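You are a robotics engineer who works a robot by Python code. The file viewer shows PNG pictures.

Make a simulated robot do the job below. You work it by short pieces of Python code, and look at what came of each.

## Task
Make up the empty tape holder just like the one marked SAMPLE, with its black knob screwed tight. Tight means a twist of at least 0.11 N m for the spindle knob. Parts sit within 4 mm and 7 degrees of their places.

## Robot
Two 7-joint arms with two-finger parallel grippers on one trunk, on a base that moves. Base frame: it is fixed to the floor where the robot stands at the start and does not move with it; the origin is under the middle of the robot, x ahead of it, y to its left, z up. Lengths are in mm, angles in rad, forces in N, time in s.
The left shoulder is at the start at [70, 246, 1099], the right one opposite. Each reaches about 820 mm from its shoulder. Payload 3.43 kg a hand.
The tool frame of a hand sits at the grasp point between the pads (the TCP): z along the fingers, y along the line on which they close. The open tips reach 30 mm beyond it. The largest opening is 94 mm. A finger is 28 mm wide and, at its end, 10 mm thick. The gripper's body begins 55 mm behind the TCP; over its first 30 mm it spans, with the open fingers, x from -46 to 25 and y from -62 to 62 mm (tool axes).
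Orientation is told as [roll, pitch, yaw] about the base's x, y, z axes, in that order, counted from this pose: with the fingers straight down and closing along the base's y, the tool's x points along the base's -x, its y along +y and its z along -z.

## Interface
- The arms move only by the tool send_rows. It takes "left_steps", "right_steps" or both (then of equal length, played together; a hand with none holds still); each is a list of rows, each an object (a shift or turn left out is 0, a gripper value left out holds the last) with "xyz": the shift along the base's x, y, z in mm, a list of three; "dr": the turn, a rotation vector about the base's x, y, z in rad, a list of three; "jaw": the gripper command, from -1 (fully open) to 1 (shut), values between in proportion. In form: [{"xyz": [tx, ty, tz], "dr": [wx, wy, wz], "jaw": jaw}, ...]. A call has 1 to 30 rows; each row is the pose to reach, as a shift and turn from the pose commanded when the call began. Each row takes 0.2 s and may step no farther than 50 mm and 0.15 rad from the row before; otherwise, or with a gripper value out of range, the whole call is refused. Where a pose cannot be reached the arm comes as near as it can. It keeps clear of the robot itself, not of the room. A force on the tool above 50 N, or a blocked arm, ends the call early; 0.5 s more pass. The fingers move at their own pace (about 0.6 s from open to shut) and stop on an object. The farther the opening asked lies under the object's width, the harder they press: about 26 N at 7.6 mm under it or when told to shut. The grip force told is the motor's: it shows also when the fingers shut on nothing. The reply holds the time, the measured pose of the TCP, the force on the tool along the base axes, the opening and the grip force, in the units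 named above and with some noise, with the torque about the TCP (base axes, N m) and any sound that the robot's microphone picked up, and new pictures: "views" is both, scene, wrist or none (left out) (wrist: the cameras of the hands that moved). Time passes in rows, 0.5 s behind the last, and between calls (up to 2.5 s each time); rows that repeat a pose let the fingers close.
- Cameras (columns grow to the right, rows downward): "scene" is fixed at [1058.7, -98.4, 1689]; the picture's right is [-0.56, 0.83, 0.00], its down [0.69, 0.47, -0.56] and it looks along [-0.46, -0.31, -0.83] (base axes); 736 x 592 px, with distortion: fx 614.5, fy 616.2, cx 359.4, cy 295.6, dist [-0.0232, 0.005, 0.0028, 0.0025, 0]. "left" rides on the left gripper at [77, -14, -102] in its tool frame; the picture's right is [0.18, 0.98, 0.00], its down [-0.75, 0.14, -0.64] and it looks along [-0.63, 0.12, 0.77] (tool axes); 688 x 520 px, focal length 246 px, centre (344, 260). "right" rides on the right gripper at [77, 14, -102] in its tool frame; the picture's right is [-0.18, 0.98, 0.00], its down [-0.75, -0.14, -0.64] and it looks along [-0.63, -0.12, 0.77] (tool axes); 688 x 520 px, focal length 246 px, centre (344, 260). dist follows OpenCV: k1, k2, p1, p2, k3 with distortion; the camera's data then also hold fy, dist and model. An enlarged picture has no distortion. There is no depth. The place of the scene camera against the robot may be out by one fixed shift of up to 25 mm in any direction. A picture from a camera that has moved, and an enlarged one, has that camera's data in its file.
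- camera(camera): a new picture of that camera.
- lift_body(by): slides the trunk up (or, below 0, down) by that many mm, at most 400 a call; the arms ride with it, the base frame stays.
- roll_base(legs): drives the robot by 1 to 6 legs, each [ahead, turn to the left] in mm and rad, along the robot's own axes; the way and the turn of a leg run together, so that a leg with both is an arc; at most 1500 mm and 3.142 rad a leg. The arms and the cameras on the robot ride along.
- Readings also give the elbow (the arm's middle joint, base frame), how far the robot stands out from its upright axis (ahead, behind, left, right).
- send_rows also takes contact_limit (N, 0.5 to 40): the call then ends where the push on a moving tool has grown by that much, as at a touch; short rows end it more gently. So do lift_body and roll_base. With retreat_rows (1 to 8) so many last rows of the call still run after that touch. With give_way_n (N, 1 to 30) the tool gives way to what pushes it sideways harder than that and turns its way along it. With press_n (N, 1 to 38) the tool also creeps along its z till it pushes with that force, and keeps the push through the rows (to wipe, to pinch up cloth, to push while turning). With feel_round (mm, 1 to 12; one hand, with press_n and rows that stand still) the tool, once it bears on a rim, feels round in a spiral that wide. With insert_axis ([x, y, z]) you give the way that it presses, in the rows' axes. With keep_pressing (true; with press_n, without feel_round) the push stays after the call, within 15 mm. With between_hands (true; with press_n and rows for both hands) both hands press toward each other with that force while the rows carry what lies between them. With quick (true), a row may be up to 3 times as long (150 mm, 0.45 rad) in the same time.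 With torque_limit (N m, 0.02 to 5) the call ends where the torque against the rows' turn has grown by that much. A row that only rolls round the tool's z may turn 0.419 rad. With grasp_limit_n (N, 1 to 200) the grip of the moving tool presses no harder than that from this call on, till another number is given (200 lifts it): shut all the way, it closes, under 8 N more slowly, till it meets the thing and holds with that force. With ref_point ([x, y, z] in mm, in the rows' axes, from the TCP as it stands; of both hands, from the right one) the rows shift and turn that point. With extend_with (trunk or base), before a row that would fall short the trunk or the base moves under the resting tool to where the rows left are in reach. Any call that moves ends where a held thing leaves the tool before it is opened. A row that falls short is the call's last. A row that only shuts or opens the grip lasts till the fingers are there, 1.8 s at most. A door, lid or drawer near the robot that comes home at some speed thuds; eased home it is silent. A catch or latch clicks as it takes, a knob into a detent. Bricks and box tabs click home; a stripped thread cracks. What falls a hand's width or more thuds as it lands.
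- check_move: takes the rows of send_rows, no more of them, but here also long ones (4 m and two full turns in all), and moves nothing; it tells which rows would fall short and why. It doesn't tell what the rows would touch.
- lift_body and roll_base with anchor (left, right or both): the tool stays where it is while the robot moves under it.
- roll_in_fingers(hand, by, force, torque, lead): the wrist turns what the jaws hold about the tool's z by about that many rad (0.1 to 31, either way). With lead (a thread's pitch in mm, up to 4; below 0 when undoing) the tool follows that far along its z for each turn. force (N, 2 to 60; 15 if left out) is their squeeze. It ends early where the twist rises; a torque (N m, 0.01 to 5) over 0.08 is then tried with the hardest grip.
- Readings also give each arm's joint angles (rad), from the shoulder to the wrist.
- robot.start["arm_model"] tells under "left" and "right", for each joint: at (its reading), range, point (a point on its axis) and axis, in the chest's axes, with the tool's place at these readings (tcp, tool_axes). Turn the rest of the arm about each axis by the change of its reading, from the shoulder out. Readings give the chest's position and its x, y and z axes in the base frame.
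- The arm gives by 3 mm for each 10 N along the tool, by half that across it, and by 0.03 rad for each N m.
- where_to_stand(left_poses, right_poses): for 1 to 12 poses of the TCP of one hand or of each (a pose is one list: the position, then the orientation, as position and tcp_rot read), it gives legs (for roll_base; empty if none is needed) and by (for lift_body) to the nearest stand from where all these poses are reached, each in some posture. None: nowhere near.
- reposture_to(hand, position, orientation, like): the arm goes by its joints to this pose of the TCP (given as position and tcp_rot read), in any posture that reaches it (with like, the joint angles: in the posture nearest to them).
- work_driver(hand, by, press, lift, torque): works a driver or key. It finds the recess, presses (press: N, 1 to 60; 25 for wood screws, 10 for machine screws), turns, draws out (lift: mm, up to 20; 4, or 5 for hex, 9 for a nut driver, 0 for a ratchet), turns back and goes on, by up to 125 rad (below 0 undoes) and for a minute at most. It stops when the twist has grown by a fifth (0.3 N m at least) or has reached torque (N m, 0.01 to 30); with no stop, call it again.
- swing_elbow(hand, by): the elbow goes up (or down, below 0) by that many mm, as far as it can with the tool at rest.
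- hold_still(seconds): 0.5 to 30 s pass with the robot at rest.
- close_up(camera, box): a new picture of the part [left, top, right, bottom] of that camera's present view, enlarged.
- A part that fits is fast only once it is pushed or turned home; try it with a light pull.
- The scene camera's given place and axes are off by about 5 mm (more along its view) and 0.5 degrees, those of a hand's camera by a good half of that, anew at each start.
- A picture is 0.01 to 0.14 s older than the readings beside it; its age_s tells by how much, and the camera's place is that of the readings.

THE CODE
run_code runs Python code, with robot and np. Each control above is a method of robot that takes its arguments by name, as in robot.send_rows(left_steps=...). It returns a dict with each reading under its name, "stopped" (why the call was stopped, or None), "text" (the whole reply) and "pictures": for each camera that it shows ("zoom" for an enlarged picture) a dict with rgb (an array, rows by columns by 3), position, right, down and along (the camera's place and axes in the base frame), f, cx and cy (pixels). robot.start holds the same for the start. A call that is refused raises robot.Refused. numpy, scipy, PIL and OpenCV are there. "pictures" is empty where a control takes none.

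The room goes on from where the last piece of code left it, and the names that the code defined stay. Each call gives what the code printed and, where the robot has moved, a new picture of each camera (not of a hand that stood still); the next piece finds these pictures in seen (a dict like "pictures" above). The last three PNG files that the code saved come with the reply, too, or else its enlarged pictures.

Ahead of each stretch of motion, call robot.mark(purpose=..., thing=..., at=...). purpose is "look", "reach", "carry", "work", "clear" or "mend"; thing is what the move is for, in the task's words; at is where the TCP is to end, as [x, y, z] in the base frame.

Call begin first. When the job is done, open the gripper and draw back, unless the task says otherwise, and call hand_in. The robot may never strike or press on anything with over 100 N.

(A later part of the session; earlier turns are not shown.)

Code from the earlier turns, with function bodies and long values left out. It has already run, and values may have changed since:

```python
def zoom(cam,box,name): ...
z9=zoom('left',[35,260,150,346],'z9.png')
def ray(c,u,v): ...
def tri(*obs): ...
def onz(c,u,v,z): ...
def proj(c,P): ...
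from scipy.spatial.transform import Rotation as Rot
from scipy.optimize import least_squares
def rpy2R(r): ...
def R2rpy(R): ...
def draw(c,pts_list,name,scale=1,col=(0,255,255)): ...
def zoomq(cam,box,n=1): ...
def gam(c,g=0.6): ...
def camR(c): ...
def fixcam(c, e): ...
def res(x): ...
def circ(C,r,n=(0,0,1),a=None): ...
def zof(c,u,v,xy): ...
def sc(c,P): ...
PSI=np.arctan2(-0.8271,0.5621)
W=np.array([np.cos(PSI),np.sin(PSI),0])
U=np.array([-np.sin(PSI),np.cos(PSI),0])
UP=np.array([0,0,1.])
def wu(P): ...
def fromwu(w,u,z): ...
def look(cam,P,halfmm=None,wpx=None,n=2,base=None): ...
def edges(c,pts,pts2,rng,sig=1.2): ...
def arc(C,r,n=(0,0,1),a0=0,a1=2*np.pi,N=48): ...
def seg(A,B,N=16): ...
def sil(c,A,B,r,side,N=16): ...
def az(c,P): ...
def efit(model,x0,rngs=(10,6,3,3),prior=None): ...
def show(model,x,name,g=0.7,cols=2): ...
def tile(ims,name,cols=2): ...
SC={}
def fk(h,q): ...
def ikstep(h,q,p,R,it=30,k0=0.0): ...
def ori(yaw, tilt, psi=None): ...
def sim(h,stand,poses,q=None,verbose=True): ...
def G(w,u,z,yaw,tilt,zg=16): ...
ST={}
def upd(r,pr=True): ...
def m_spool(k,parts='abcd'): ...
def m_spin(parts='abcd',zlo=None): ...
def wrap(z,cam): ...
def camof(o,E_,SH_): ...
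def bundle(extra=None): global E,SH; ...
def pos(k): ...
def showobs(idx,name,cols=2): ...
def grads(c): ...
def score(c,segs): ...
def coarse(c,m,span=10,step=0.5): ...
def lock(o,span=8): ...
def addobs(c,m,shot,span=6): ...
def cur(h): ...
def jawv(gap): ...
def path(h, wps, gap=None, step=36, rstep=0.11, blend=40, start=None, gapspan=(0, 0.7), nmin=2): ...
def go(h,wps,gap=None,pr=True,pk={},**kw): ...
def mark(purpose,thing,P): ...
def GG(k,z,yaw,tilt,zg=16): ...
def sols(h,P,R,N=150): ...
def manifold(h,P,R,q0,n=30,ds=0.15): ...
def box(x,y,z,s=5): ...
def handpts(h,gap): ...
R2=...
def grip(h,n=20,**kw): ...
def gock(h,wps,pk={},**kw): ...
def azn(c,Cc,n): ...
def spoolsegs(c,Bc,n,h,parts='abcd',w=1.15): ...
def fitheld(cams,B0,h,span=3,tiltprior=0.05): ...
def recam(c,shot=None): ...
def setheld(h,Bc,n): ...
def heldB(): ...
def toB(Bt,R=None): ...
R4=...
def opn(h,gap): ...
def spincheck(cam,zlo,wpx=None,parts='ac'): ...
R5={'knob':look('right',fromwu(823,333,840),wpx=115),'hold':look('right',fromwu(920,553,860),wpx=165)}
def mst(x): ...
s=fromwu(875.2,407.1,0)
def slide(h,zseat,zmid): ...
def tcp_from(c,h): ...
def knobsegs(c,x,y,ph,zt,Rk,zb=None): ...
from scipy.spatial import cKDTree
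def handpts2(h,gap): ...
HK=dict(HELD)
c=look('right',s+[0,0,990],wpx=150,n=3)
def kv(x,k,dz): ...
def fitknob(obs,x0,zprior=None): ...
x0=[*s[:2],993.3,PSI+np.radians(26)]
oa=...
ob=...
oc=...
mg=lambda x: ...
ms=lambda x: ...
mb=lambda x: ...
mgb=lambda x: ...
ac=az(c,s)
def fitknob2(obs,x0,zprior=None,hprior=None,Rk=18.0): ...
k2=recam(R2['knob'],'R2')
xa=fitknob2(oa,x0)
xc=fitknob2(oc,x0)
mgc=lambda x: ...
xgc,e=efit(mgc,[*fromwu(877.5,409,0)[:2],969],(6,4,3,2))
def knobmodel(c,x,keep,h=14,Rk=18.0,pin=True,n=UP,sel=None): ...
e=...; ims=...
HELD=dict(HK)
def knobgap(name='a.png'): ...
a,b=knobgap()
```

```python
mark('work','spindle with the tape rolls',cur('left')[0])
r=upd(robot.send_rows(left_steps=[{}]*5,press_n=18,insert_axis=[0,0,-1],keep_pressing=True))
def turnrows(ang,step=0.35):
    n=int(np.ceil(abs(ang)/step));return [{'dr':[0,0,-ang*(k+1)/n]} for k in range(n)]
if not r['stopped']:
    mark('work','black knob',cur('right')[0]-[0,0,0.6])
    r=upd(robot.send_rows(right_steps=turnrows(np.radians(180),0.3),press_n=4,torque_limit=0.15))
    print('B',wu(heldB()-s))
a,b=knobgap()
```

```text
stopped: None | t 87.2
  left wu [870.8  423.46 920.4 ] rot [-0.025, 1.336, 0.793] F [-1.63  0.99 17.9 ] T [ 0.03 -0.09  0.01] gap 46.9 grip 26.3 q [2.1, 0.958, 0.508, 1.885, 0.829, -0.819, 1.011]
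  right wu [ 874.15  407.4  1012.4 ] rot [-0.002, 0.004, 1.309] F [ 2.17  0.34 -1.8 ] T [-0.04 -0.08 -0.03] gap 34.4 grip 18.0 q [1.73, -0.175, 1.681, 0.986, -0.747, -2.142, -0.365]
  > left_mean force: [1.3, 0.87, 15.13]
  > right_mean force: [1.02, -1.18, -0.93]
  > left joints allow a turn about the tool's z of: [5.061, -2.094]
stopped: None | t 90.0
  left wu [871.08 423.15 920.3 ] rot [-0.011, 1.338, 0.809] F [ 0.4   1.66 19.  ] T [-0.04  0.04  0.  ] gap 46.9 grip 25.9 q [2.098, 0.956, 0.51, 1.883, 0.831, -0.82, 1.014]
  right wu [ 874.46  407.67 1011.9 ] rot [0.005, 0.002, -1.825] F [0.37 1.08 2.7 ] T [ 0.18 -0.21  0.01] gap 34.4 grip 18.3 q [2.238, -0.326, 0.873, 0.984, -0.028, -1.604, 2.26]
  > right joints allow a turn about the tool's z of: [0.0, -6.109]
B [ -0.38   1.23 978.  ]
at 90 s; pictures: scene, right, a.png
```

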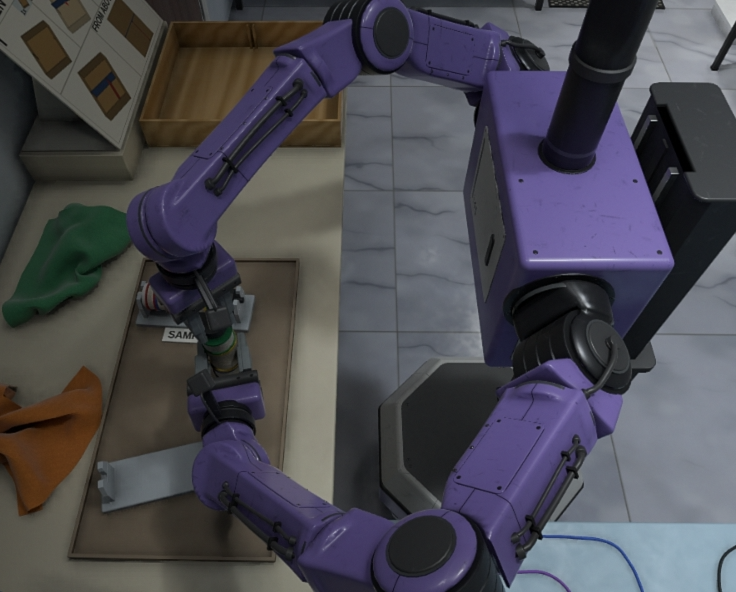

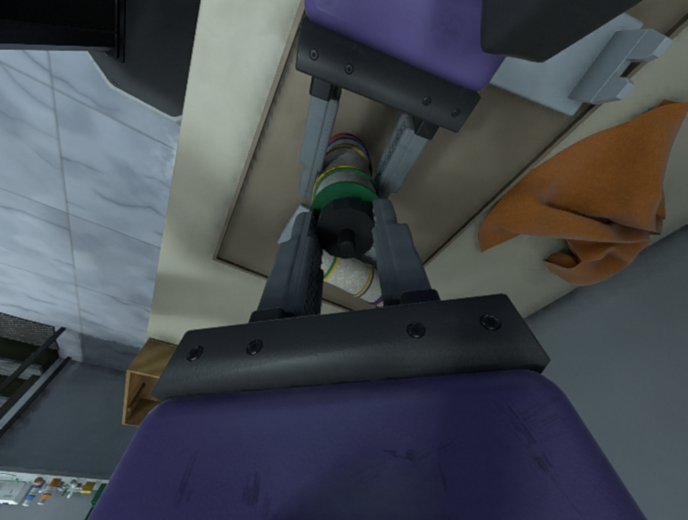

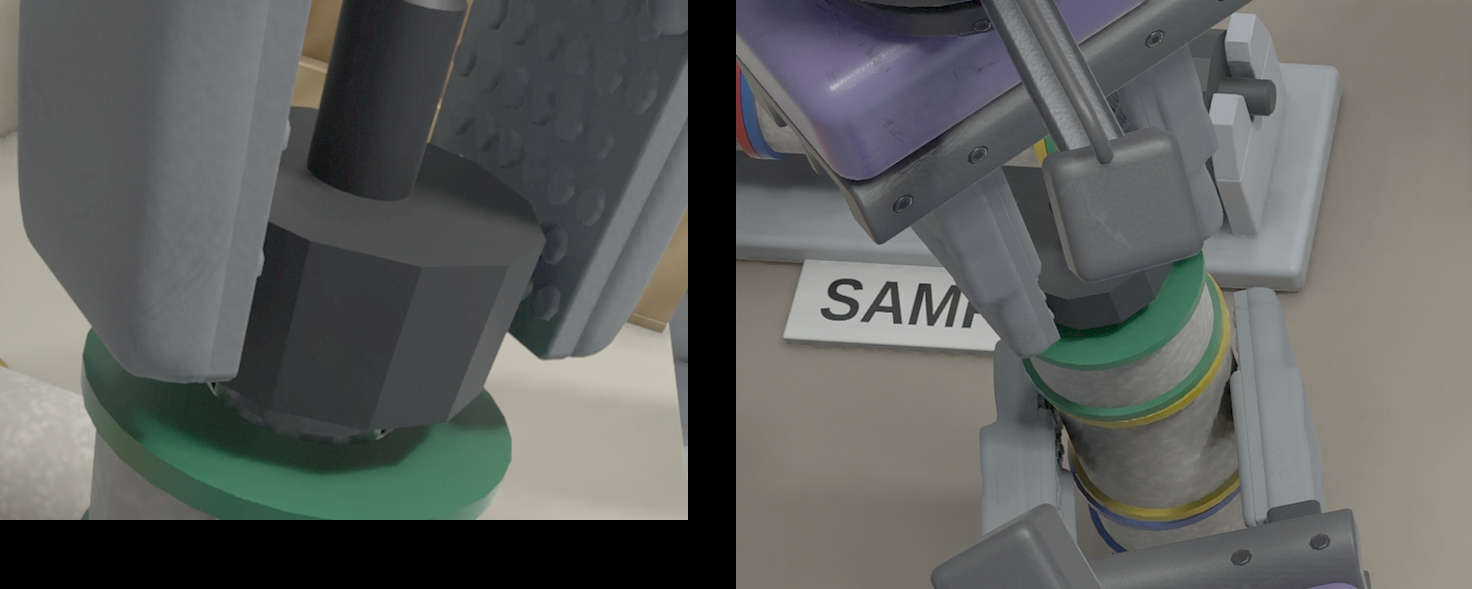

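```python
ZT=1011.9
def brief(r,tag):
    print(tag,r['stopped'],'R',wu(r['right_position']),r['right_tcp_rot'],'F',wu(r['right_wrist_force']),'T',wu(r['right_ft_torque']),'gap',r['right_finger_gap'],'| L F',wu(r['left_wrist_force']),'T',wu(r['left_ft_torque']),[l for l in r['text'].split('\n') if 'sound' in l or 'heard' in l or 'allow' in l])
def back(deg,ztcp):
    brief(upd(robot.send_rows(right_steps=[{'jaw':jawv(46)}]),False),'open')
    dz=ztcp-cur('right')[0][2];n=int(np.ceil(np.radians(deg)/0.41))
    rows=[{'dr':[0,0,np.radians(deg)*(k+1)/n],'xyz':[0,0,dz*(k+1)/n]} for k in range(n)]
    try: r=robot.send_rows(right_steps=rows)
    except robot.Refused as e:
        print('refused',e);r=robot.send_rows(right_steps=rows,quick=True)
    brief(upd(r,False),'back');return r
def stroke(deg):
    brief(upd(robot.send_rows(right_steps=[{'jaw':1}],grasp_limit_n=12),False),'shut')
    r=upd(robot.send_rows(right_steps=turnrows(np.radians(deg),0.35),press_n=2.5,torque_limit=0.1),False);brief(r,'turn');return r
mark('work','black knob',s+[0,0,1007.5])
r=back(300,ZT)
if not r['stopped']: r=stroke(270);ZT-=0.75
print(r['right_joint angles'])
a,b=knobgap()
```

```text
open None R [ 875.06  406.78 1009.4 ] [0.005, 0.001, -1.828] F [-0.36  0.36  0.1 ] T [0.01 0.01 0.  ] gap 46.2 | L F [-0.22  0.75 18.8 ] T [-0.05  0.05  0.  ] ["right joints allow a turn about the tool's z of: [0.0, -6.109]"]
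back None R [ 875.57  407.89 1011.8 ] [0.002, 0.001, -2.877] F [ 0.03  0.22 -0.1 ] T [-0.04 -0.01  0.  ] gap 46.2 | L F [ 0.15  1.83 17.2 ] T [-0.06  0.04  0.01] ["right joints allow a turn about the tool's z of: [5.236, -0.873]"]
shut None R [ 875.1   407.72 1011.6 ] [0.001, 0.002, -2.875] F [ 0.27 -0.31  0.4 ] T [-0.   -0.02  0.01] gap 34.4 | L F [ 0.76  0.94 17.4 ] T [-0.1   0.08  0.03] ["right joints allow a turn about the tool's z of: [5.236, -0.873]"]
turn None R [ 875.97  406.16 1009.9 ] [0.0, 0.0, -1.308] F [-0.41  0.64  0.6 ] T [0.03 0.08 0.04] gap 34.4 | L F [ 1.52 -0.07 16.8 ] T [-0.07  0.02  0.02] ["right joints allow a turn about the tool's z of: [0.0, -5.585]"]
[2.238, -0.332, 0.866, 0.977, -0.019, -1.609, 1.738]
at 100 s; pictures: scene, right, a.png
```

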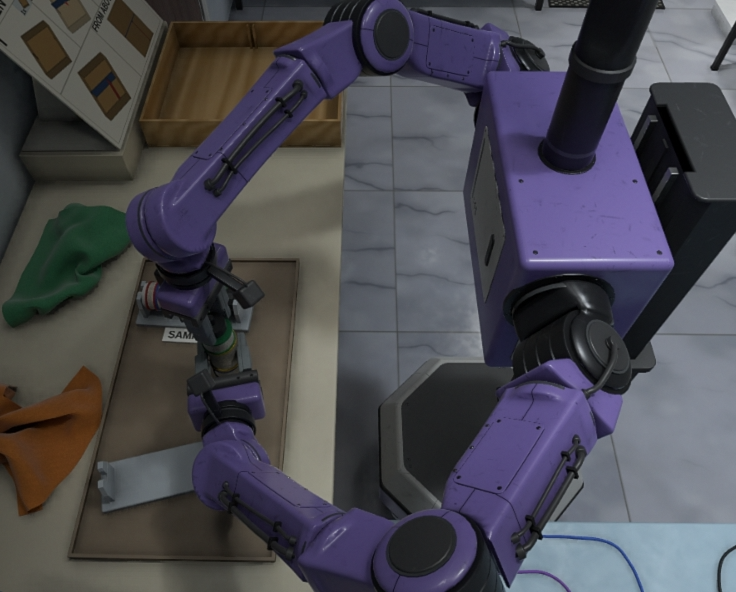

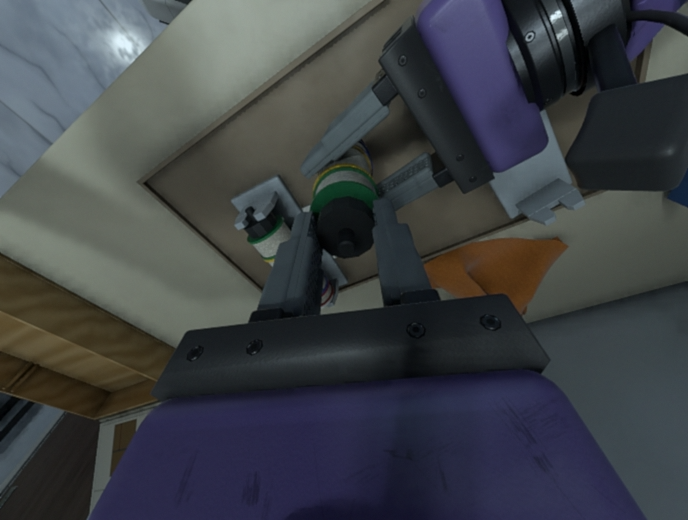

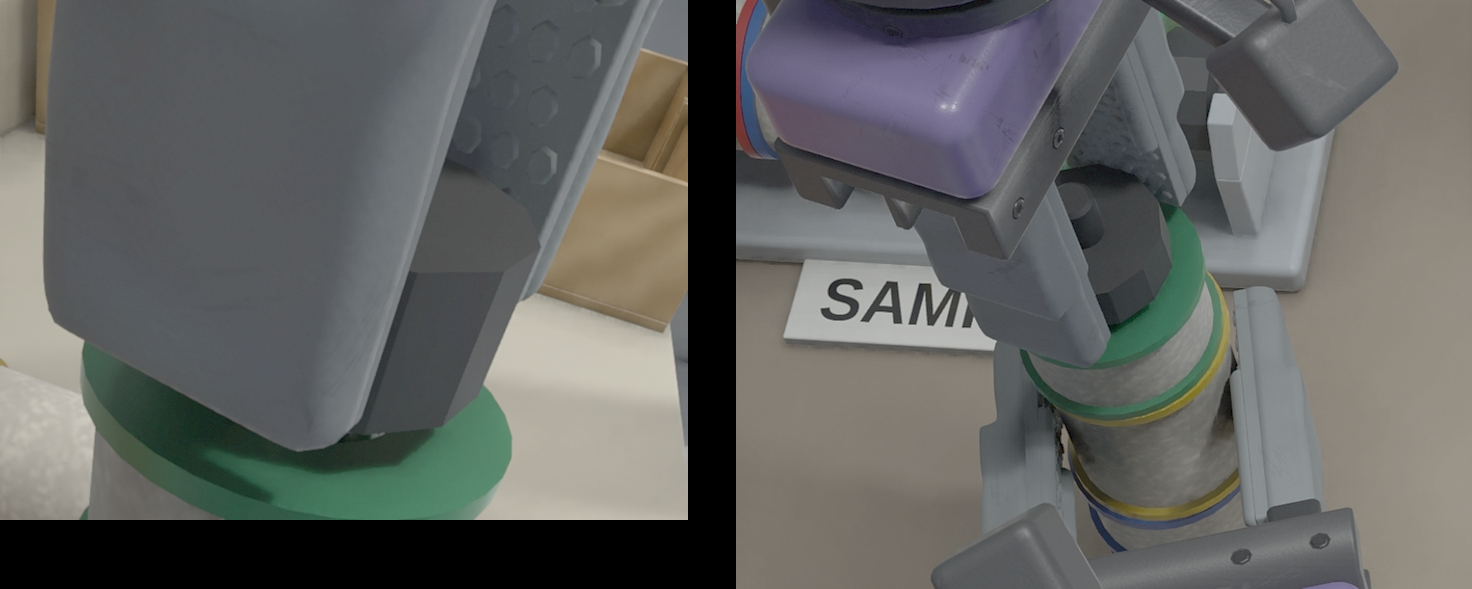

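```python
def stroke(deg,step=0.35,lim=0.1,gn=12):
    brief(upd(robot.send_rows(right_steps=[{'jaw':1}],grasp_limit_n=gn),False),'shut')
    rows=turnrows(np.radians(deg),step)
    for k,rw in enumerate(rows): rw['xyz']=[0,0,-deg/360*(k+1)/len(rows)]
    r=upd(robot.send_rows(right_steps=rows,torque_limit=lim),False);brief(r,'turn');return r
ims=[gam(a,.5)['rgb']];KS=[a]
for i in range(3):
    r=back(270,ZT)
    if r['stopped']: break
    r=stroke(270)
    a=look('left',s+[0,0,985],wpx=190,n=2);ims.append(gam(a,.5)['rgb']);KS.append(a)
    if r['stopped']: break
    ZT-=0.75
tile(ims,'a.png');print(ZT,[(k['cx'],k['cy']) for k in KS])
```

```text
open None R [ 876.34  406.52 1009.6 ] [0.0, -0.002, -1.31] F [0.  0.  0.1] T [-0.08 -0.04 -0.01] gap 46.4 | L F [ 1.07  1.57 16.8 ] T [-0.09  0.03  0.01] ["right joints allow a turn about the tool's z of: [0.0, -5.585]"]
back None R [ 875.45  407.   1012.6 ] [0.001, 0.003, -2.875] F [-0.08  0.42 -0.7 ] T [ 0.   -0.01  0.  ] gap 46.4 | L F [-0.3   0.81 16.8 ] T [-0.08  0.03  0.01] ["right joints allow a turn about the tool's z of: [4.538, -0.873]"]
shut None R [ 875.37  407.42 1012.4 ] [0.0, 0.006, -2.874] F [0.53 0.61 0.8 ] T [ 0.03 -0.06 -0.03] gap 34.2 | L F [ 0.53  0.61 17.6 ] T [-0.1   0.06  0.01] ["right joints allow a turn about the tool's z of: [4.538, -0.873]"]
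turn None R [ 874.74  408.09 1010.2 ] [-0.001, 0.003, -1.304] F [-1.34 -0.54  0.1 ] T [-0.    0.05  0.06] gap 34.2 | L F [ 1.54  1.37 17.6 ] T [-0.05  0.06  0.  ] ["right joints allow a turn about the tool's z of: [0.175, -5.585]"]
open None R [ 876.52  408.21 1010.5 ] [0.0, 0.001, -1.305] F [0.06 0.08 0.2 ] T [ 0.01 -0.03  0.  ] gap 46.3 | L F [ 0.47 -0.2  17.2 ] T [-0.1  -0.   -0.02] ["right joints allow a turn about the tool's z of: [0.175, -5.585]"]
back None R [ 875.07  407.86 1011.  ] [0.002, 0.003, -2.877] F [0.06 0.44 0.3 ] T [ 0.02 -0.    0.01] gap 46.3 | L F [-0.35  0.72 18.2 ] T [-0.11 -0.01  0.  ] ["right joints allow a turn about the tool's z of: [4.887, -0.873]"]
shut None R [ 875.26  407.61 1010.7 ] [-0.002, 0.003, -2.875] F [-1.35  1.04  0.5 ] T [-0.02  0.04  0.  ] gap 34.3 | L F [ 0.98  0.55 17.7 ] T [-0.11  0.05 -0.01] ["right joints allow a turn about the tool's z of: [4.887, -0.873]"]
turn None R [ 874.59  406.62 1010.4 ] [-0.002, 0.003, -1.303] F [-2.15  1.46  0.3 ] T [-0.01  0.04  0.  ] gap 34.3 | L F [ 1.33  0.18 17.2 ] T [-0.12 -0.    0.05] ["right joints allow a turn about the tool's z of: [0.175, -5.585]"]
open None R [ 874.63  407.92 1009.7 ] [0.0, 0.001, -1.305] F [ 0.28  0.05 -0.2 ] T [0.01 0.   0.01] gap 46.5 | L F [ 0.26  0.91 17.8 ] T [-0.13  0.03  0.03] ["right joints allow a turn about the tool's z of: [0.175, -5.585]"]
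back None R [ 874.77  408.31 1009.8 ] [0.003, 0.003, -2.874] F [ 0.61 -0.17  0.3 ] T [ 0.01 -0.01 -0.01] gap 46.5 | L F [-0.1   0.92 17.4 ] T [-0.11  0.02  0.  ] ["right joints allow a turn about the tool's z of: [4.887, -0.873]"]
shut None R [ 874.27  407.93 1009.6 ] [0.001, 0.004, -2.874] F [0.23 0.69 0.5 ] T [0.02 0.01 0.01] gap 34.4 | L F [-0.48 -0.52 17.5 ] T [-0.07  0.04 -0.01] ["right joints allow a turn about the tool's z of: [4.887, -0.873]"]
turn None R [ 875.37  407.06 1009.6 ] [0.0, 0.003, -1.3] F [-1.31 -0.68  0.3 ] T [0.03 0.02 0.03] gap 34.4 | L F [ 0.34  0.86 17.7 ] T [-0.13  0.   -0.01] ["right joints allow a turn about the tool's z of: [0.175, -5.585]"]
1008.9 [(217.3, 830.3), (213.6, 830.3), (213.6, 830.3), (214.0, 830.6)]
at 125 s; pictures: scene, a.png
```

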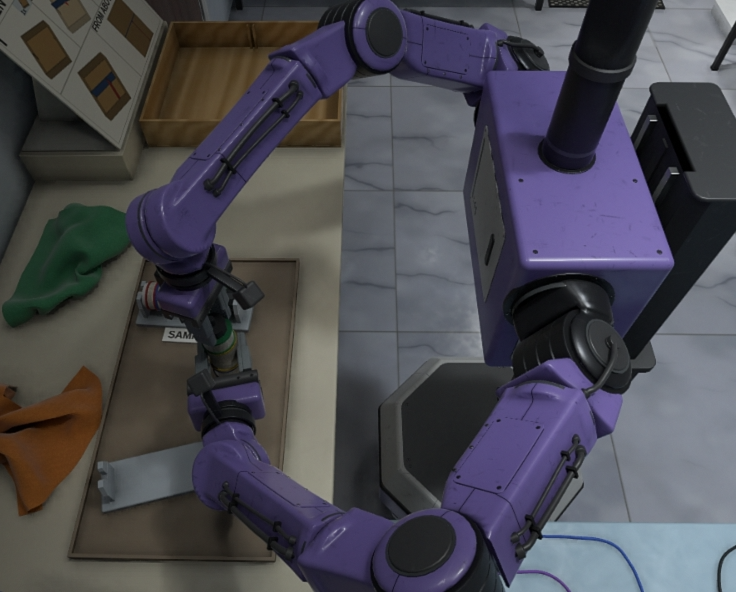

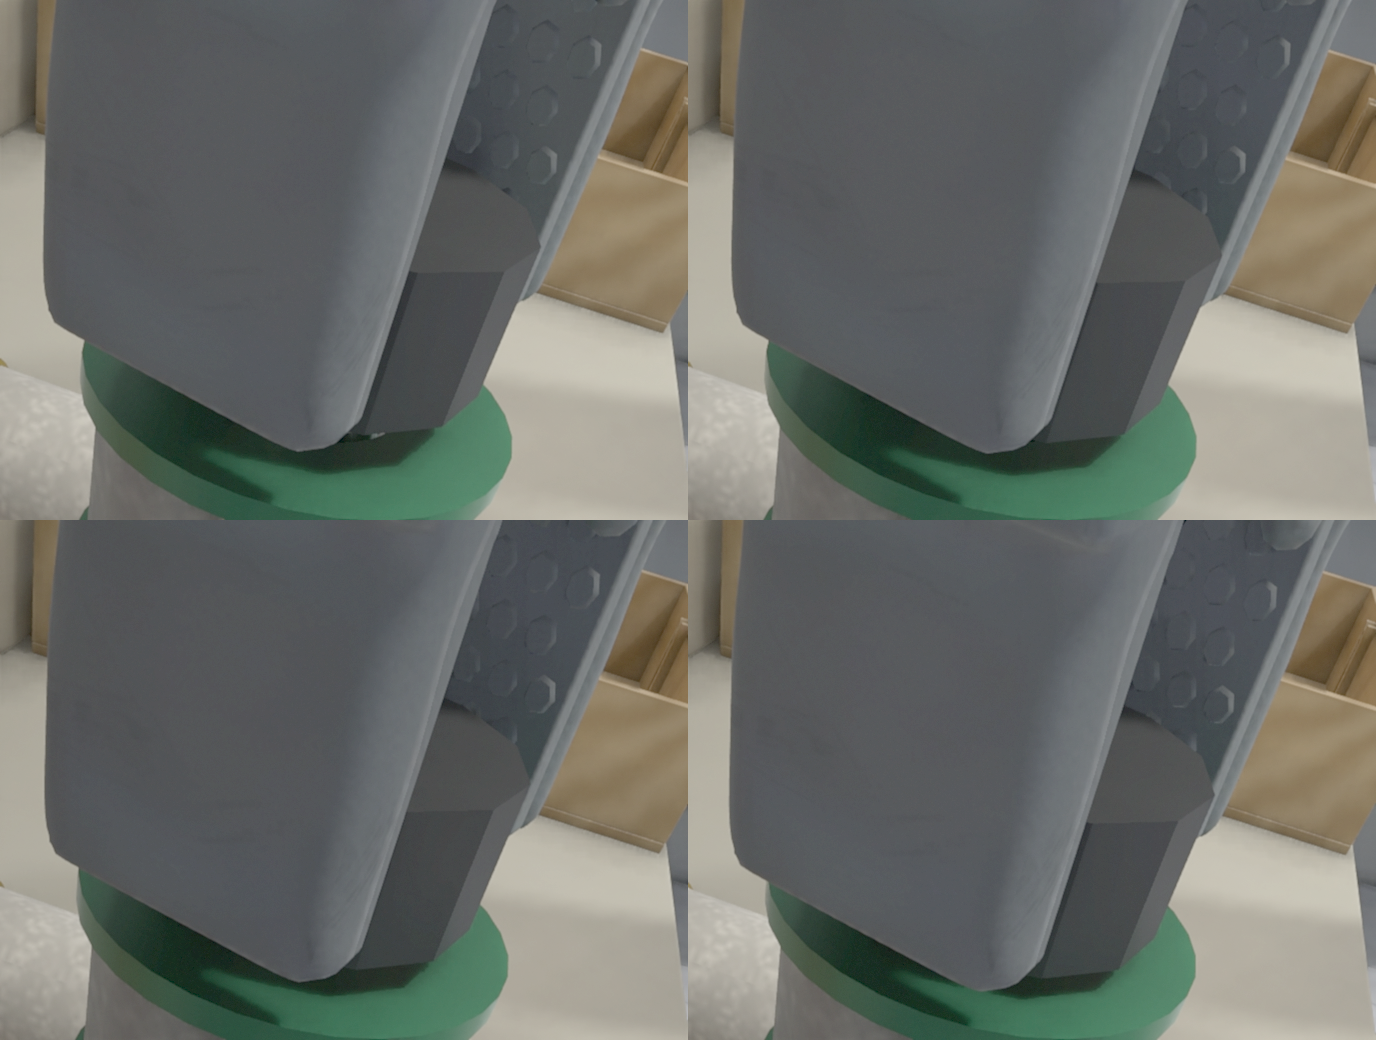

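```python
def gapmeas(a,oa):
    x=fitknob2(oa,[*s[:2],976,PSI+np.radians(26)],hprior=14)
    aa=az(a,s);mg=lambda y:[(a,arc(y,23.85,a0=aa-1.4,a1=aa+1.75,N=40))]
    y,e=efit(mg,[x[0],x[1],972],(12,8,4,3));print('green',wu(y),e,'gap',x[2]-y[2]);return x,y,show(mg,y,None,g=.5)
x,y,im=gapmeas(a,[(a,1,u-688,v-520,1) for u,v in((1088,823),(1178,819),(1214,794))]+[(a,0,u-688,v-520,1) for u,v in((1042,977),(1121,970),(1157,933))])
tile(im,'a.png')
```

```text
knob [876.33 406.51 974.95] 25.8 h 13.99 res 3.9
green [876.54 406.46 972.18] 0.25426573041102557 gap 2.7693107326188056
at 125 s; pictures: a.png
```

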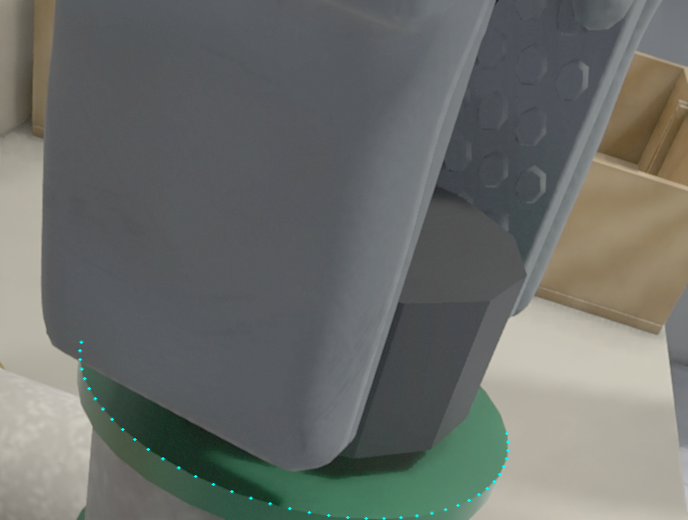

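```python
mark('work','black knob',s+[0,0,1007.5])
pre=look('scene',s+[0,0,880],40)
r=back(180,ZT-0.6)
r=upd(robot.roll_in_fingers(hand='right',by=14,force=12,torque=0.2,lead=1.0))
a,b=knobgap()
```

```text
open None R [ 875.4   407.64 1009.7 ] [0.0, 0.001, -1.3] F [ 0.22 -0.39 -0.3 ] T [-0.01 -0.01 -0.02] gap 46.7 | L F [ 0.06  0.44 17.  ] T [-0.16  0.01 -0.01] ["right joints allow a turn about the tool's z of: [0.175, -5.585]"]
back None R [ 873.51  406.63 1007.4 ] [-0.002, 0.002, 1.836] F [ 0.14  0.39 -0.6 ] T [-0.01 -0.    0.  ] gap 46.7 | L F [-0.5   0.34 18.2 ] T [-0.15  0.03 -0.01] ["right joints allow a turn about the tool's z of: [3.316, -2.443]"]
stopped: the twist at the wrist rose to the torque asked for | t 148.9
  left wu [869.63 422.44 920.7 ] rot [-0.008, 1.341, 0.811] F [ 0.12  0.89 16.6 ] T [-0.15  0.02  0.06] gap 46.9 grip 25.4 q [2.091, 0.958, 0.513, 1.883, 0.834, -0.82, 1.009]
  right wu [ 873.29  407.02 1006.9 ] rot [0.006, 0.006, 2.938] F [-0.2  -0.11  0.1 ] T [-0.01 -0.04 -0.02] gap 52.3 grip 0.0 q [1.932, -0.182, 1.358, 0.995, -0.534, -1.866, -2.187]
  > left_mean force: [0.16, 0.13, 16.92]
  > right_mean force: [0.58, -0.39, 0.39]
  > fingers rolled: 3.072
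  > strokes: 8
  > stopped: the twist at the wrist rose to the torque asked for
at 149 s; pictures: scene, right, a.png
```

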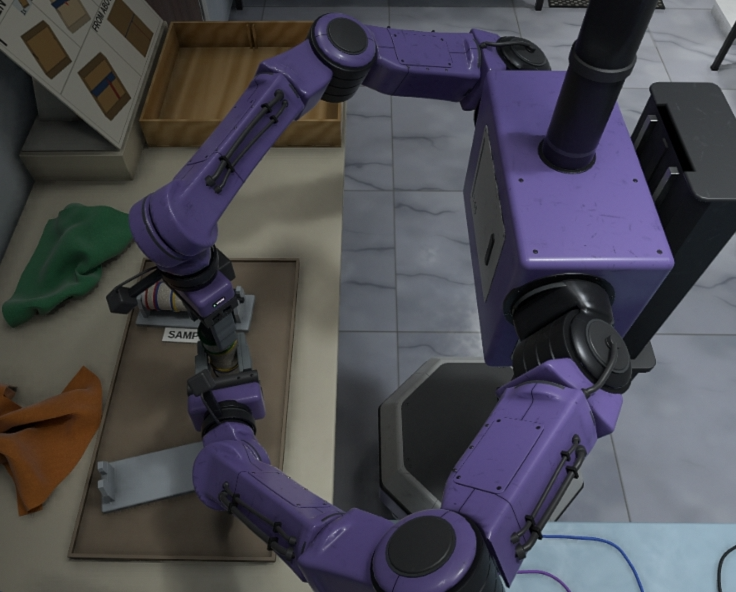

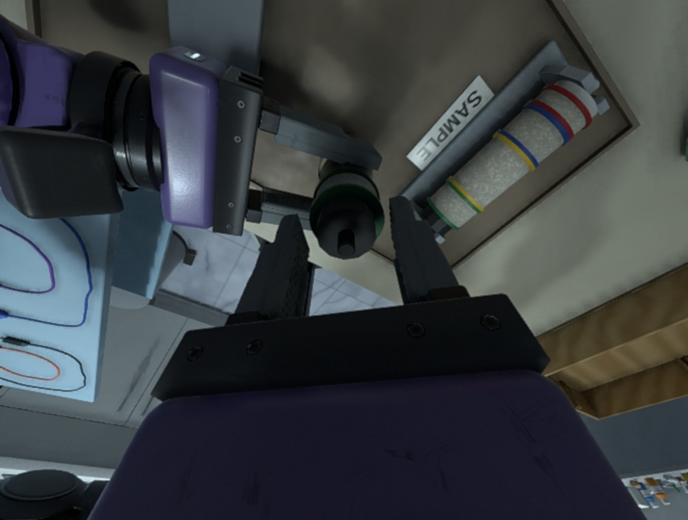

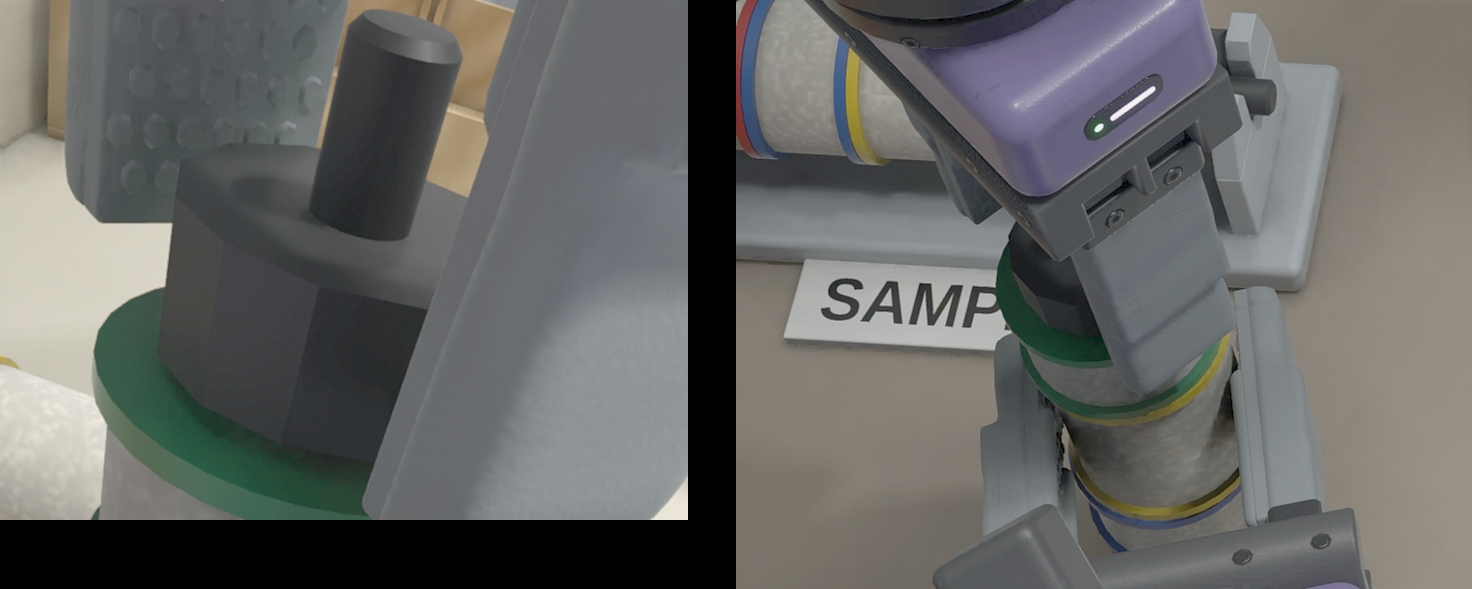

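```python
x=fitknob2([(a,1,u,v,1) for u,v in((176,200),(222,247),(319,286),(180,165))]+[(a,0,u,v,1) for u,v in((160,359),(198,403),(282,443))],[*s[:2],974,PSI+np.radians(20)],hprior=14)
aa=az(a,s);mg=lambda y:[(a,arc(y,23.85,a0=aa-2.1,a1=aa+0.3,N=40))]
y,e=efit(mg,[x[0],x[1],x[2]-2.2],(8,6,4,3));print('green',wu(y),e,'gap',x[2]-y[2])
def upright(Cn,ang,g):
    t,hw,zs,zt,sw,zc,cw,ow=g
    A=np.array([np.cos(ang),np.sin(ang),0]);Bv=np.array([-A[1],A[0],0])
    prof=[(-hw,846),(-hw,zs),(-ow,zt),(-cw,zt),(-sw,zc),(-sw,zs),(sw,zs),(sw,zc),(cw,zt),(ow,zt),(hw,zs),(hw,846)]
    return [[np.array([Cn[0],Cn[1],0])+A*sd*t/2+Bv*y+UP*z for y,z in prof] for sd in(-1,1)],A
def upsegs(c,Cn,ang,g):
    F,A=upright(Cn,ang,g);fi=1 if A@(c['position']-F[0][0])>0 else 0;o=[]
    sg=lambda P,Q,N:seg(P+(Q-P)*.2,P+(Q-P)*.8,N)
    for i in range(11): o.append(sg(F[fi][i],F[fi][i+1],4))
    for i in range(11):
        P,Q=F[1-fi][i],F[1-fi][i+1];nr=np.cross(A,Q-P);nr/=np.linalg.norm(nr);v=c['position']-P
        if c.setdefault('_vis',{}).setdefault((round(Cn[0]/60),i),nr@v/np.linalg.norm(v)>0.08): o.append(sg(P,Q,4))
    return o
g0=np.array([6,23.7,870,889,5.75,884,8.5,19.5]);ims=[]
N0=fromwu(872.5,542.5,0);F0=fromwu(1023.5,581.5,0);ang0=np.arctan2(*(F0-N0)[1::-1])
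HF={}
for nm,c,P in(('SN',SC['holdN'],N0),('SF',SC['holdF'],F0),('R4N',R4['holdN'],N0),('R4F',R4['holdF'],F0),('R5N',R5['hold'],N0),('L0N',wrap(z9,'left'),N0),('L0F',wrap(z9,'left'),F0)):
    c=recam(c,'L0' if nm[0]=='L' else None);gg=np.arange(-3,3.1,.5)
    def sh(g,dz): g=g.copy();g[[2,3,5]]+=dz;return g
    best=max((score(c,upsegs(c,P[:2]+[i,j],ang0,sh(g0,dz))),i,j,dz) for i in gg for j in gg for dz in((0,) if nm[:2]!='R4' else(-2,-1,0,1,2)))
    mk=lambda x:[(c,q) for q in upsegs(c,x[:2],ang0,x[2:])]
    gi=sh(g0,best[3])
    x,e=efit(mk,np.r_[P[:2]+best[1:3],gi],(5,4,3,3),prior=lambda x:(x[2:]-gi)*np.array([1,3,1,8,1,1,1,1]));print(nm,wu([x[0],x[1],0])[:2],x[2:],round(e,2));HF[nm]=x
    ims+=show(mk,x,None)
tile(ims[:4],'a.png')
```

```text
knob [873.91 409.72 976.14] 26.3 h 14.0 res 23.7
green [875.24 406.67 972.86] 0.24326130521430592 gap 3.2742916137283373
SN [872.01 543.96] [  6.57  24.31 870.02 888.99   5.69 884.43   8.65  17.99] 0.3
SF [1023.65  581.93] [  6.49  23.87 869.83 889.     5.8  884.13   7.86  18.46] 0.46
R4N [873.84 541.89] [  6.31  23.7  866.72 887.     5.51 882.11   8.15  18.38] 0.22
R4F [1026.4   580.08] [  6.57  23.74 868.25 887.     5.66 882.12   7.87  19.63] 0.24
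Traceback (most recent call last):
  File "code51", line 27, in <module>
    x,e=efit(mk,np.r_[P[:2]+best[1:3],gi],(5,4,3,3),prior=lambda x:(x[2:]-gi)*np.array([1,3,1,8,1,1,1,1]));print(nm,wu([x[0],x[1],0])[:2],x[2:],round(e,2));HF[nm]=x
        ~~~~^^^^^^^^^^^^^^^^^^^^^^^^^^^^^^^^^^^^^^^^^^^^^^^^^^^^^^^^^^^^^^^^^^^^^^^^^^^^^^^^^^^^^^^^^^^^^^
  File "code10", line 45, in efit
    s=least_squares(f,x,loss='cauchy',f_scale=max(0.7,rng/4));x=s.x
ValueError: could not broadcast input array from shape (63,) into shape (66,)
at 149 s; pictures: none, as the robot has not moved
```

```python
for ph in (5,12,18):
    x=fitknob2([(a,1,u,v,1) for u,v in((176,200),(222,247),(319,286))]+[(a,0,u,v,1) for u,v in((160,359),(198,403),(282,443))],[*s[:2],974.5,PSI+np.radians(ph)],hprior=14)
keep=lambda u,v:u<380 and not(300<u and v<240);cg=gam(a,.5);cg.pop('_sm',None);cg.pop('_g',None)
best=max((score(cg,[q for _,q in knobmodel(cg,xi,keep,sel=knobmodel(cg,xi,keep))]),tuple(xi)) for xi in [np.r_[y[:2]+[i,j],y[2]+dz,PSI+np.radians(ph)] for i in(-1,0,1) for j in(-1,0,1) for dz in(1,1.5,2,2.5,3) for ph in range(0,30,3)])
xi=np.array(best[1]);sel=knobmodel(cg,xi,keep);mk=lambda x:knobmodel(cg,x,keep,sel=sel)
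x,e=efit(mk,xi,(6,4,3,3));print('knob',wu(x[:3]),np.degrees(x[3]-PSI)%30,e,'gap',x[2]-y[2]);imk=show(mk,x,None,g=1)
def upsegs(c,Cn,ang,g):
    F,A=upright(Cn,ang,g);fi=1 if A@(c['position']-F[0][0])>0 else 0;o=[]
    sg=lambda P,Q,N:seg(P+(Q-P)*.2,P+(Q-P)*.8,N)
    for i in range(11): o.append(sg(F[fi][i],F[fi][i+1],4))
    for i in range(11):
        P,Q=F[1-fi][i],F[1-fi][i+1];nr=np.cross(A,Q-P);nr/=np.linalg.norm(nr);v=c['position']-P
        if c.setdefault('_vis',{}).setdefault((Cn[0]>1000,i),nr@v/np.linalg.norm(v)>0.08): o.append(sg(P,Q,4))
    return o
g0=np.array([6.4,23.8,869.8,889,5.7,884.1,8.1,18.4]);ims=[]
for nm,c,P in(('SN',SC['holdN'],N0),('SF',SC['holdF'],F0),('R5N',R5['hold'],N0),('L0N',wrap(z9,'left'),N0),('L0F',wrap(z9,'left'),F0)):
    c=recam(c,'L0' if nm[0]=='L' else None);gg=np.arange(-3,3.1,.5)
    best=max((score(c,upsegs(c,P[:2]+[i,j],ang0,g0)),i,j) for i in gg for j in gg)
    mk=lambda x:[(c,q) for q in upsegs(c,x[:2],ang0,np.r_[x[2],g0[1:]])]
    x,e=efit(mk,np.r_[P[:2]+best[1:3],6.4],(5,4,3,3));print(nm,wu([x[0],x[1],0])[:2],x[2:],round(e,2),'slope',wu(c['position']-[x[0],x[1],880])[:2]/(c['position'][2]-880));HF[nm]=x
    ims+=show(mk,x,None)
tile(imk+ims[:3],'a.png')
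```

```text
knob [875.46 404.97 973.98] 29.4 h 14.01 res 3.5
knob [875.46 404.97 973.98] 29.4 h 14.01 res 3.5
knob [875.46 404.97 973.98] 29.4 h 14.01 res 3.5
knob [875.14 406.7  974.84] 29.002427938918796 0.2417403632613053 gap 1.976374235195408
SN [872.17 543.66] [6.48] 0.51 slope [-0.24  0.35]
SF [1023.66  581.91] [6.54] 0.45 slope [-0.43  0.31]
R5N [869.31 536.88] [6.83] 0.66 slope [-0.96 -1.08]
L0N [868.54 540.84] [-0.01] 0.31 slope [-1.84 -0.45]
L0F [1019.15  578.52] [0.03] 0.47 slope [-2.34 -0.57]
at 149 s; pictures: a.png
```

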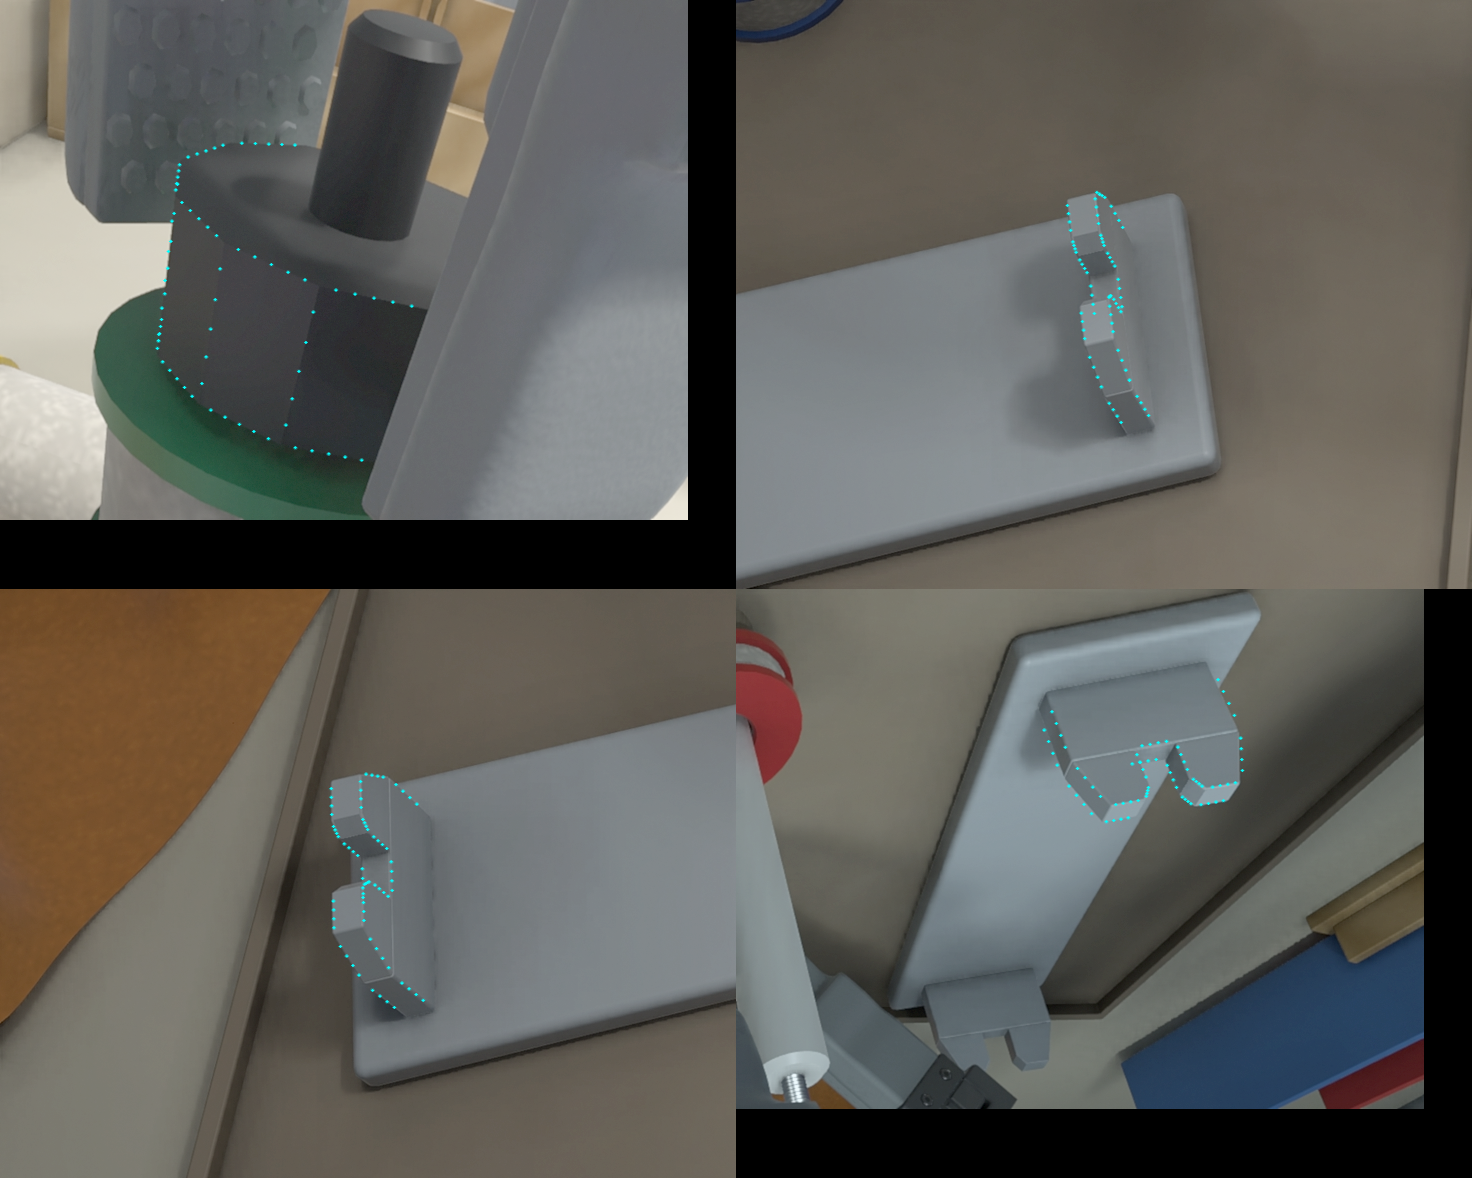

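```python
p,R=cur('right');Rz=lambda d:Rot.from_euler('z',np.radians(d)).as_matrix()
T=(fromwu(800,170,1110),Rz(-45)@R)
mark('clear','black knob',T[0])
r=gock('right',[(p+[0,0,75],R),T],pk=dict(blend=35))
HN=fromwu(872.3,543.4,0);HFar=fromwu(1023.9,581.7,0);HC=(HN+HFar)/2;AX=(HN-HFar)/np.linalg.norm(HN-HFar)   # AX: flange -> knob
setheld('left',fromwu(874.8,406.8,912),UP);print(HELD)
def Rplace():
    R=ori(np.degrees(np.arctan2(-AX@U,-AX@W)),14);n=R@HELD['n'];v=np.cross(n,AX);return Rot.from_rotvec(v).as_matrix()@R
Rp=Rplace();Rl=cur('left')[1];rv=Rot.from_matrix(Rp@Rl.T).as_rotvec();print(np.degrees(np.linalg.norm(rv)))
Rm=lambda f:Rot.from_rotvec(rv*f).as_matrix()@Rl
wps=[toB(fromwu(874.8,406.8,985)),toB(HC+[0,0,985],Rm(0.93)),toB(HC+[0,0,925],Rp)]
pk=dict(blend=[35,35],step=26,rstep=0.12)
rows=path('left',wps,**pk);print(len(rows),robot.check_move(left_steps=rows)['text'])
Ah=Rot.from_euler('z',np.arctan2(AX[1],AX[0])).as_matrix()
obst=np.vstack([Cn+box((-3.3,3.3),(-24,24),(838,889),3)@Ah.T for Cn in(HN,HFar)]+[fromwu(948,290,0)+box((-95,95),(-30,30),(825,900),4)@Rz(np.degrees(PSI)-4).T,s+box((-19,19),(-19,19),(825,841),3)])
tr=cKDTree(obst)
AP=np.vstack([circ(HELD['c']+HELD['n']*d,24 if abs(d)<74 else 5,HELD['n']) for d in np.r_[-87,-80,np.linspace(-73.5,73.5,30),80,87]]);HPl=handpts2('left',47)
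p0,Ra=cur('left')
for rw in rows:
    P=p0+rw['xyz'];R=Rot.from_rotvec(rw['dr']).as_matrix()@Ra
    print(wu(P+R@HELD['c']).round(0),round(tr.query(P+AP@R.T)[0].min()),round(tr.query(P+HPl@R.T)[0].min()),end='; ')
_=sim('left',(376.5,280,1100,0),[(str(i),*w) for i,w in enumerate(wps)],ST['left_joint angles'])
```

```text
11 rows
stopped: None | t 151.6
  left wu [869.63 422.44 920.7 ] rot [-0.008, 1.341, 0.811] F [-0.19  0.61 17.5 ] T [-0.15 -0.01  0.04] gap 46.9 grip 26.2 q [2.091, 0.958, 0.513, 1.881, 0.834, -0.824, 1.011]
  right wu [ 799.82  170.64 1109.8 ] rot [-0.004, 0.004, 2.156] F [ 0.06  0.08 -0.5 ] T [ 0.   -0.05  0.01] gap 52.3 grip 0.1 q [2.429, 0.614, 1.171, 1.82, -0.276, -1.894, -1.461]
  > right joints allow a turn about the tool's z of: [5.061, -2.443]
  miss [-0.18  0.64 -0.2 ] [ 7.18 -7.24  3.45]
{'k': 'red', 'c': array([-4.74, -1.59, 17.95]), 'n': array([ 0.97, -0.  , -0.23]), 'h': 'left'}
119.15716543117908
23 every row is in reach
[875. 407. 922.] 1 19; [875. 407. 942.] 14 37; [875. 408. 967.] 39 61; [878. 415. 983.] 55 80; [882. 424. 984.] 58 83; [886. 433. 984.] 57 86; [890. 443. 983.] 49 92; [894. 452. 983.] 43 94; [898. 461. 982.] 41 87; [902. 471. 982.] 43 79; [907. 480. 982.] 50 73; [911. 490. 982.] 59 69; [916. 499. 982.] 67 69; [920. 509. 982.] 64 72; [925. 518. 982.] 62 76; [930. 528. 983.] 61 78; [935. 537. 983.] 59 81; [940. 547. 984.] 59 85; [944. 556. 982.] 60 89; [948. 562. 968.] 50 83; [948. 563. 946.] 31 71; [948. 563. 932.] 18 65; [948. 563. 925.] 12 63; left 0        [ 2.37  0.99  0.42  1.97  0.77 -0.81  1.2 ] err 0.000 min|q6| 0.81 elbow [ 584.  762. 1203.] d 395.0
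left 1        [ 2.62  0.38  0.21  1.62 -0.21 -1.09  0.88] err 0.000 min|q6| 0.87 elbow [ 607.  629. 1320.] d 474.0
left 2        [ 2.55  0.31  0.17  1.72 -0.41 -0.82  0.84] err 0.000 min|q6| 0.82 elbow [ 625.  611. 1314.] d 452.0
at 152 s; pictures: scene, right
```

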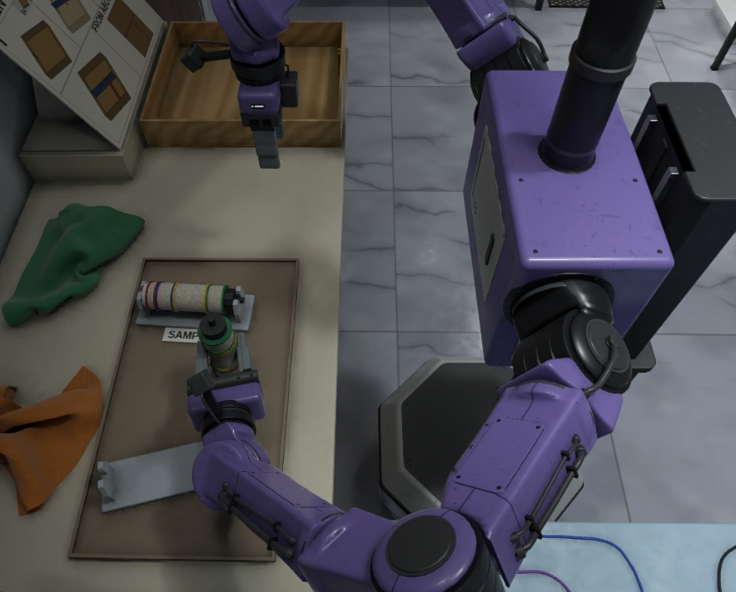

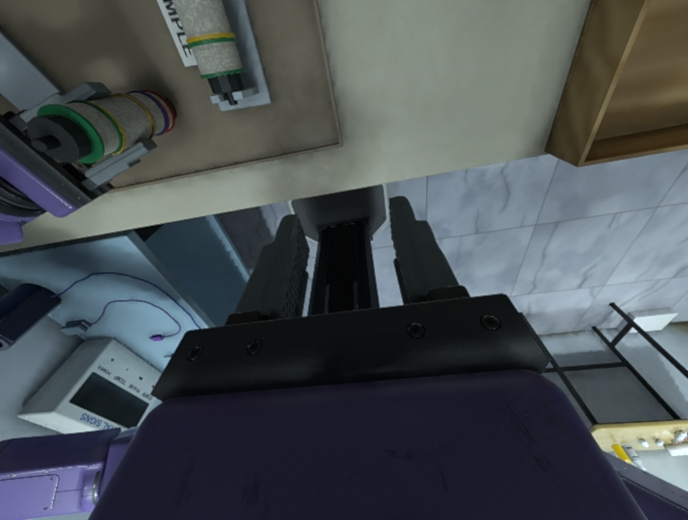

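```python
HELD['c'][1]=0
mark('carry','spindle with the tape rolls',toB(HC+[0,0,875],Rp)[0])
p,R=cur('left')
r=gock('left',[(p+[0,0,42],R)],pk=dict(step=9))
a=look('right',s+[0,0,880],wpx=150);b=look('left',s+[0,0,1015],wpx=220)
tile([gam(a,.6)['rgb'],gam(b,.6)['rgb']],'a.png')
```

```text
7 rows
stopped: None | t 153.6
  left wu [870.43 422.38 956.9 ] rot [0.009, 1.329, 0.827] F [-0.53 -0.24 -2.8 ] T [ 0.05  0.02 -0.01] gap 46.9 grip 25.6 q [2.239, 0.97, 0.461, 1.934, 0.792, -0.803, 1.112]
  right wu [ 802.96  171.17 1108.7 ] rot [0.001, 0.001, 2.155] F [ 0.39 -0.14 -0.1 ] T [-0.01 -0.03 -0.03] gap 52.3 grip 0.0 q [2.431, 0.614, 1.171, 1.82, -0.274, -1.895, -1.461]
  > left joints allow a turn about the tool's z of: [4.712, -2.094]
  miss [ 0.8  -0.06 -5.8 ] [11.48 -5.29 -0.53]
at 154 s; pictures: scene, left, a.png
```

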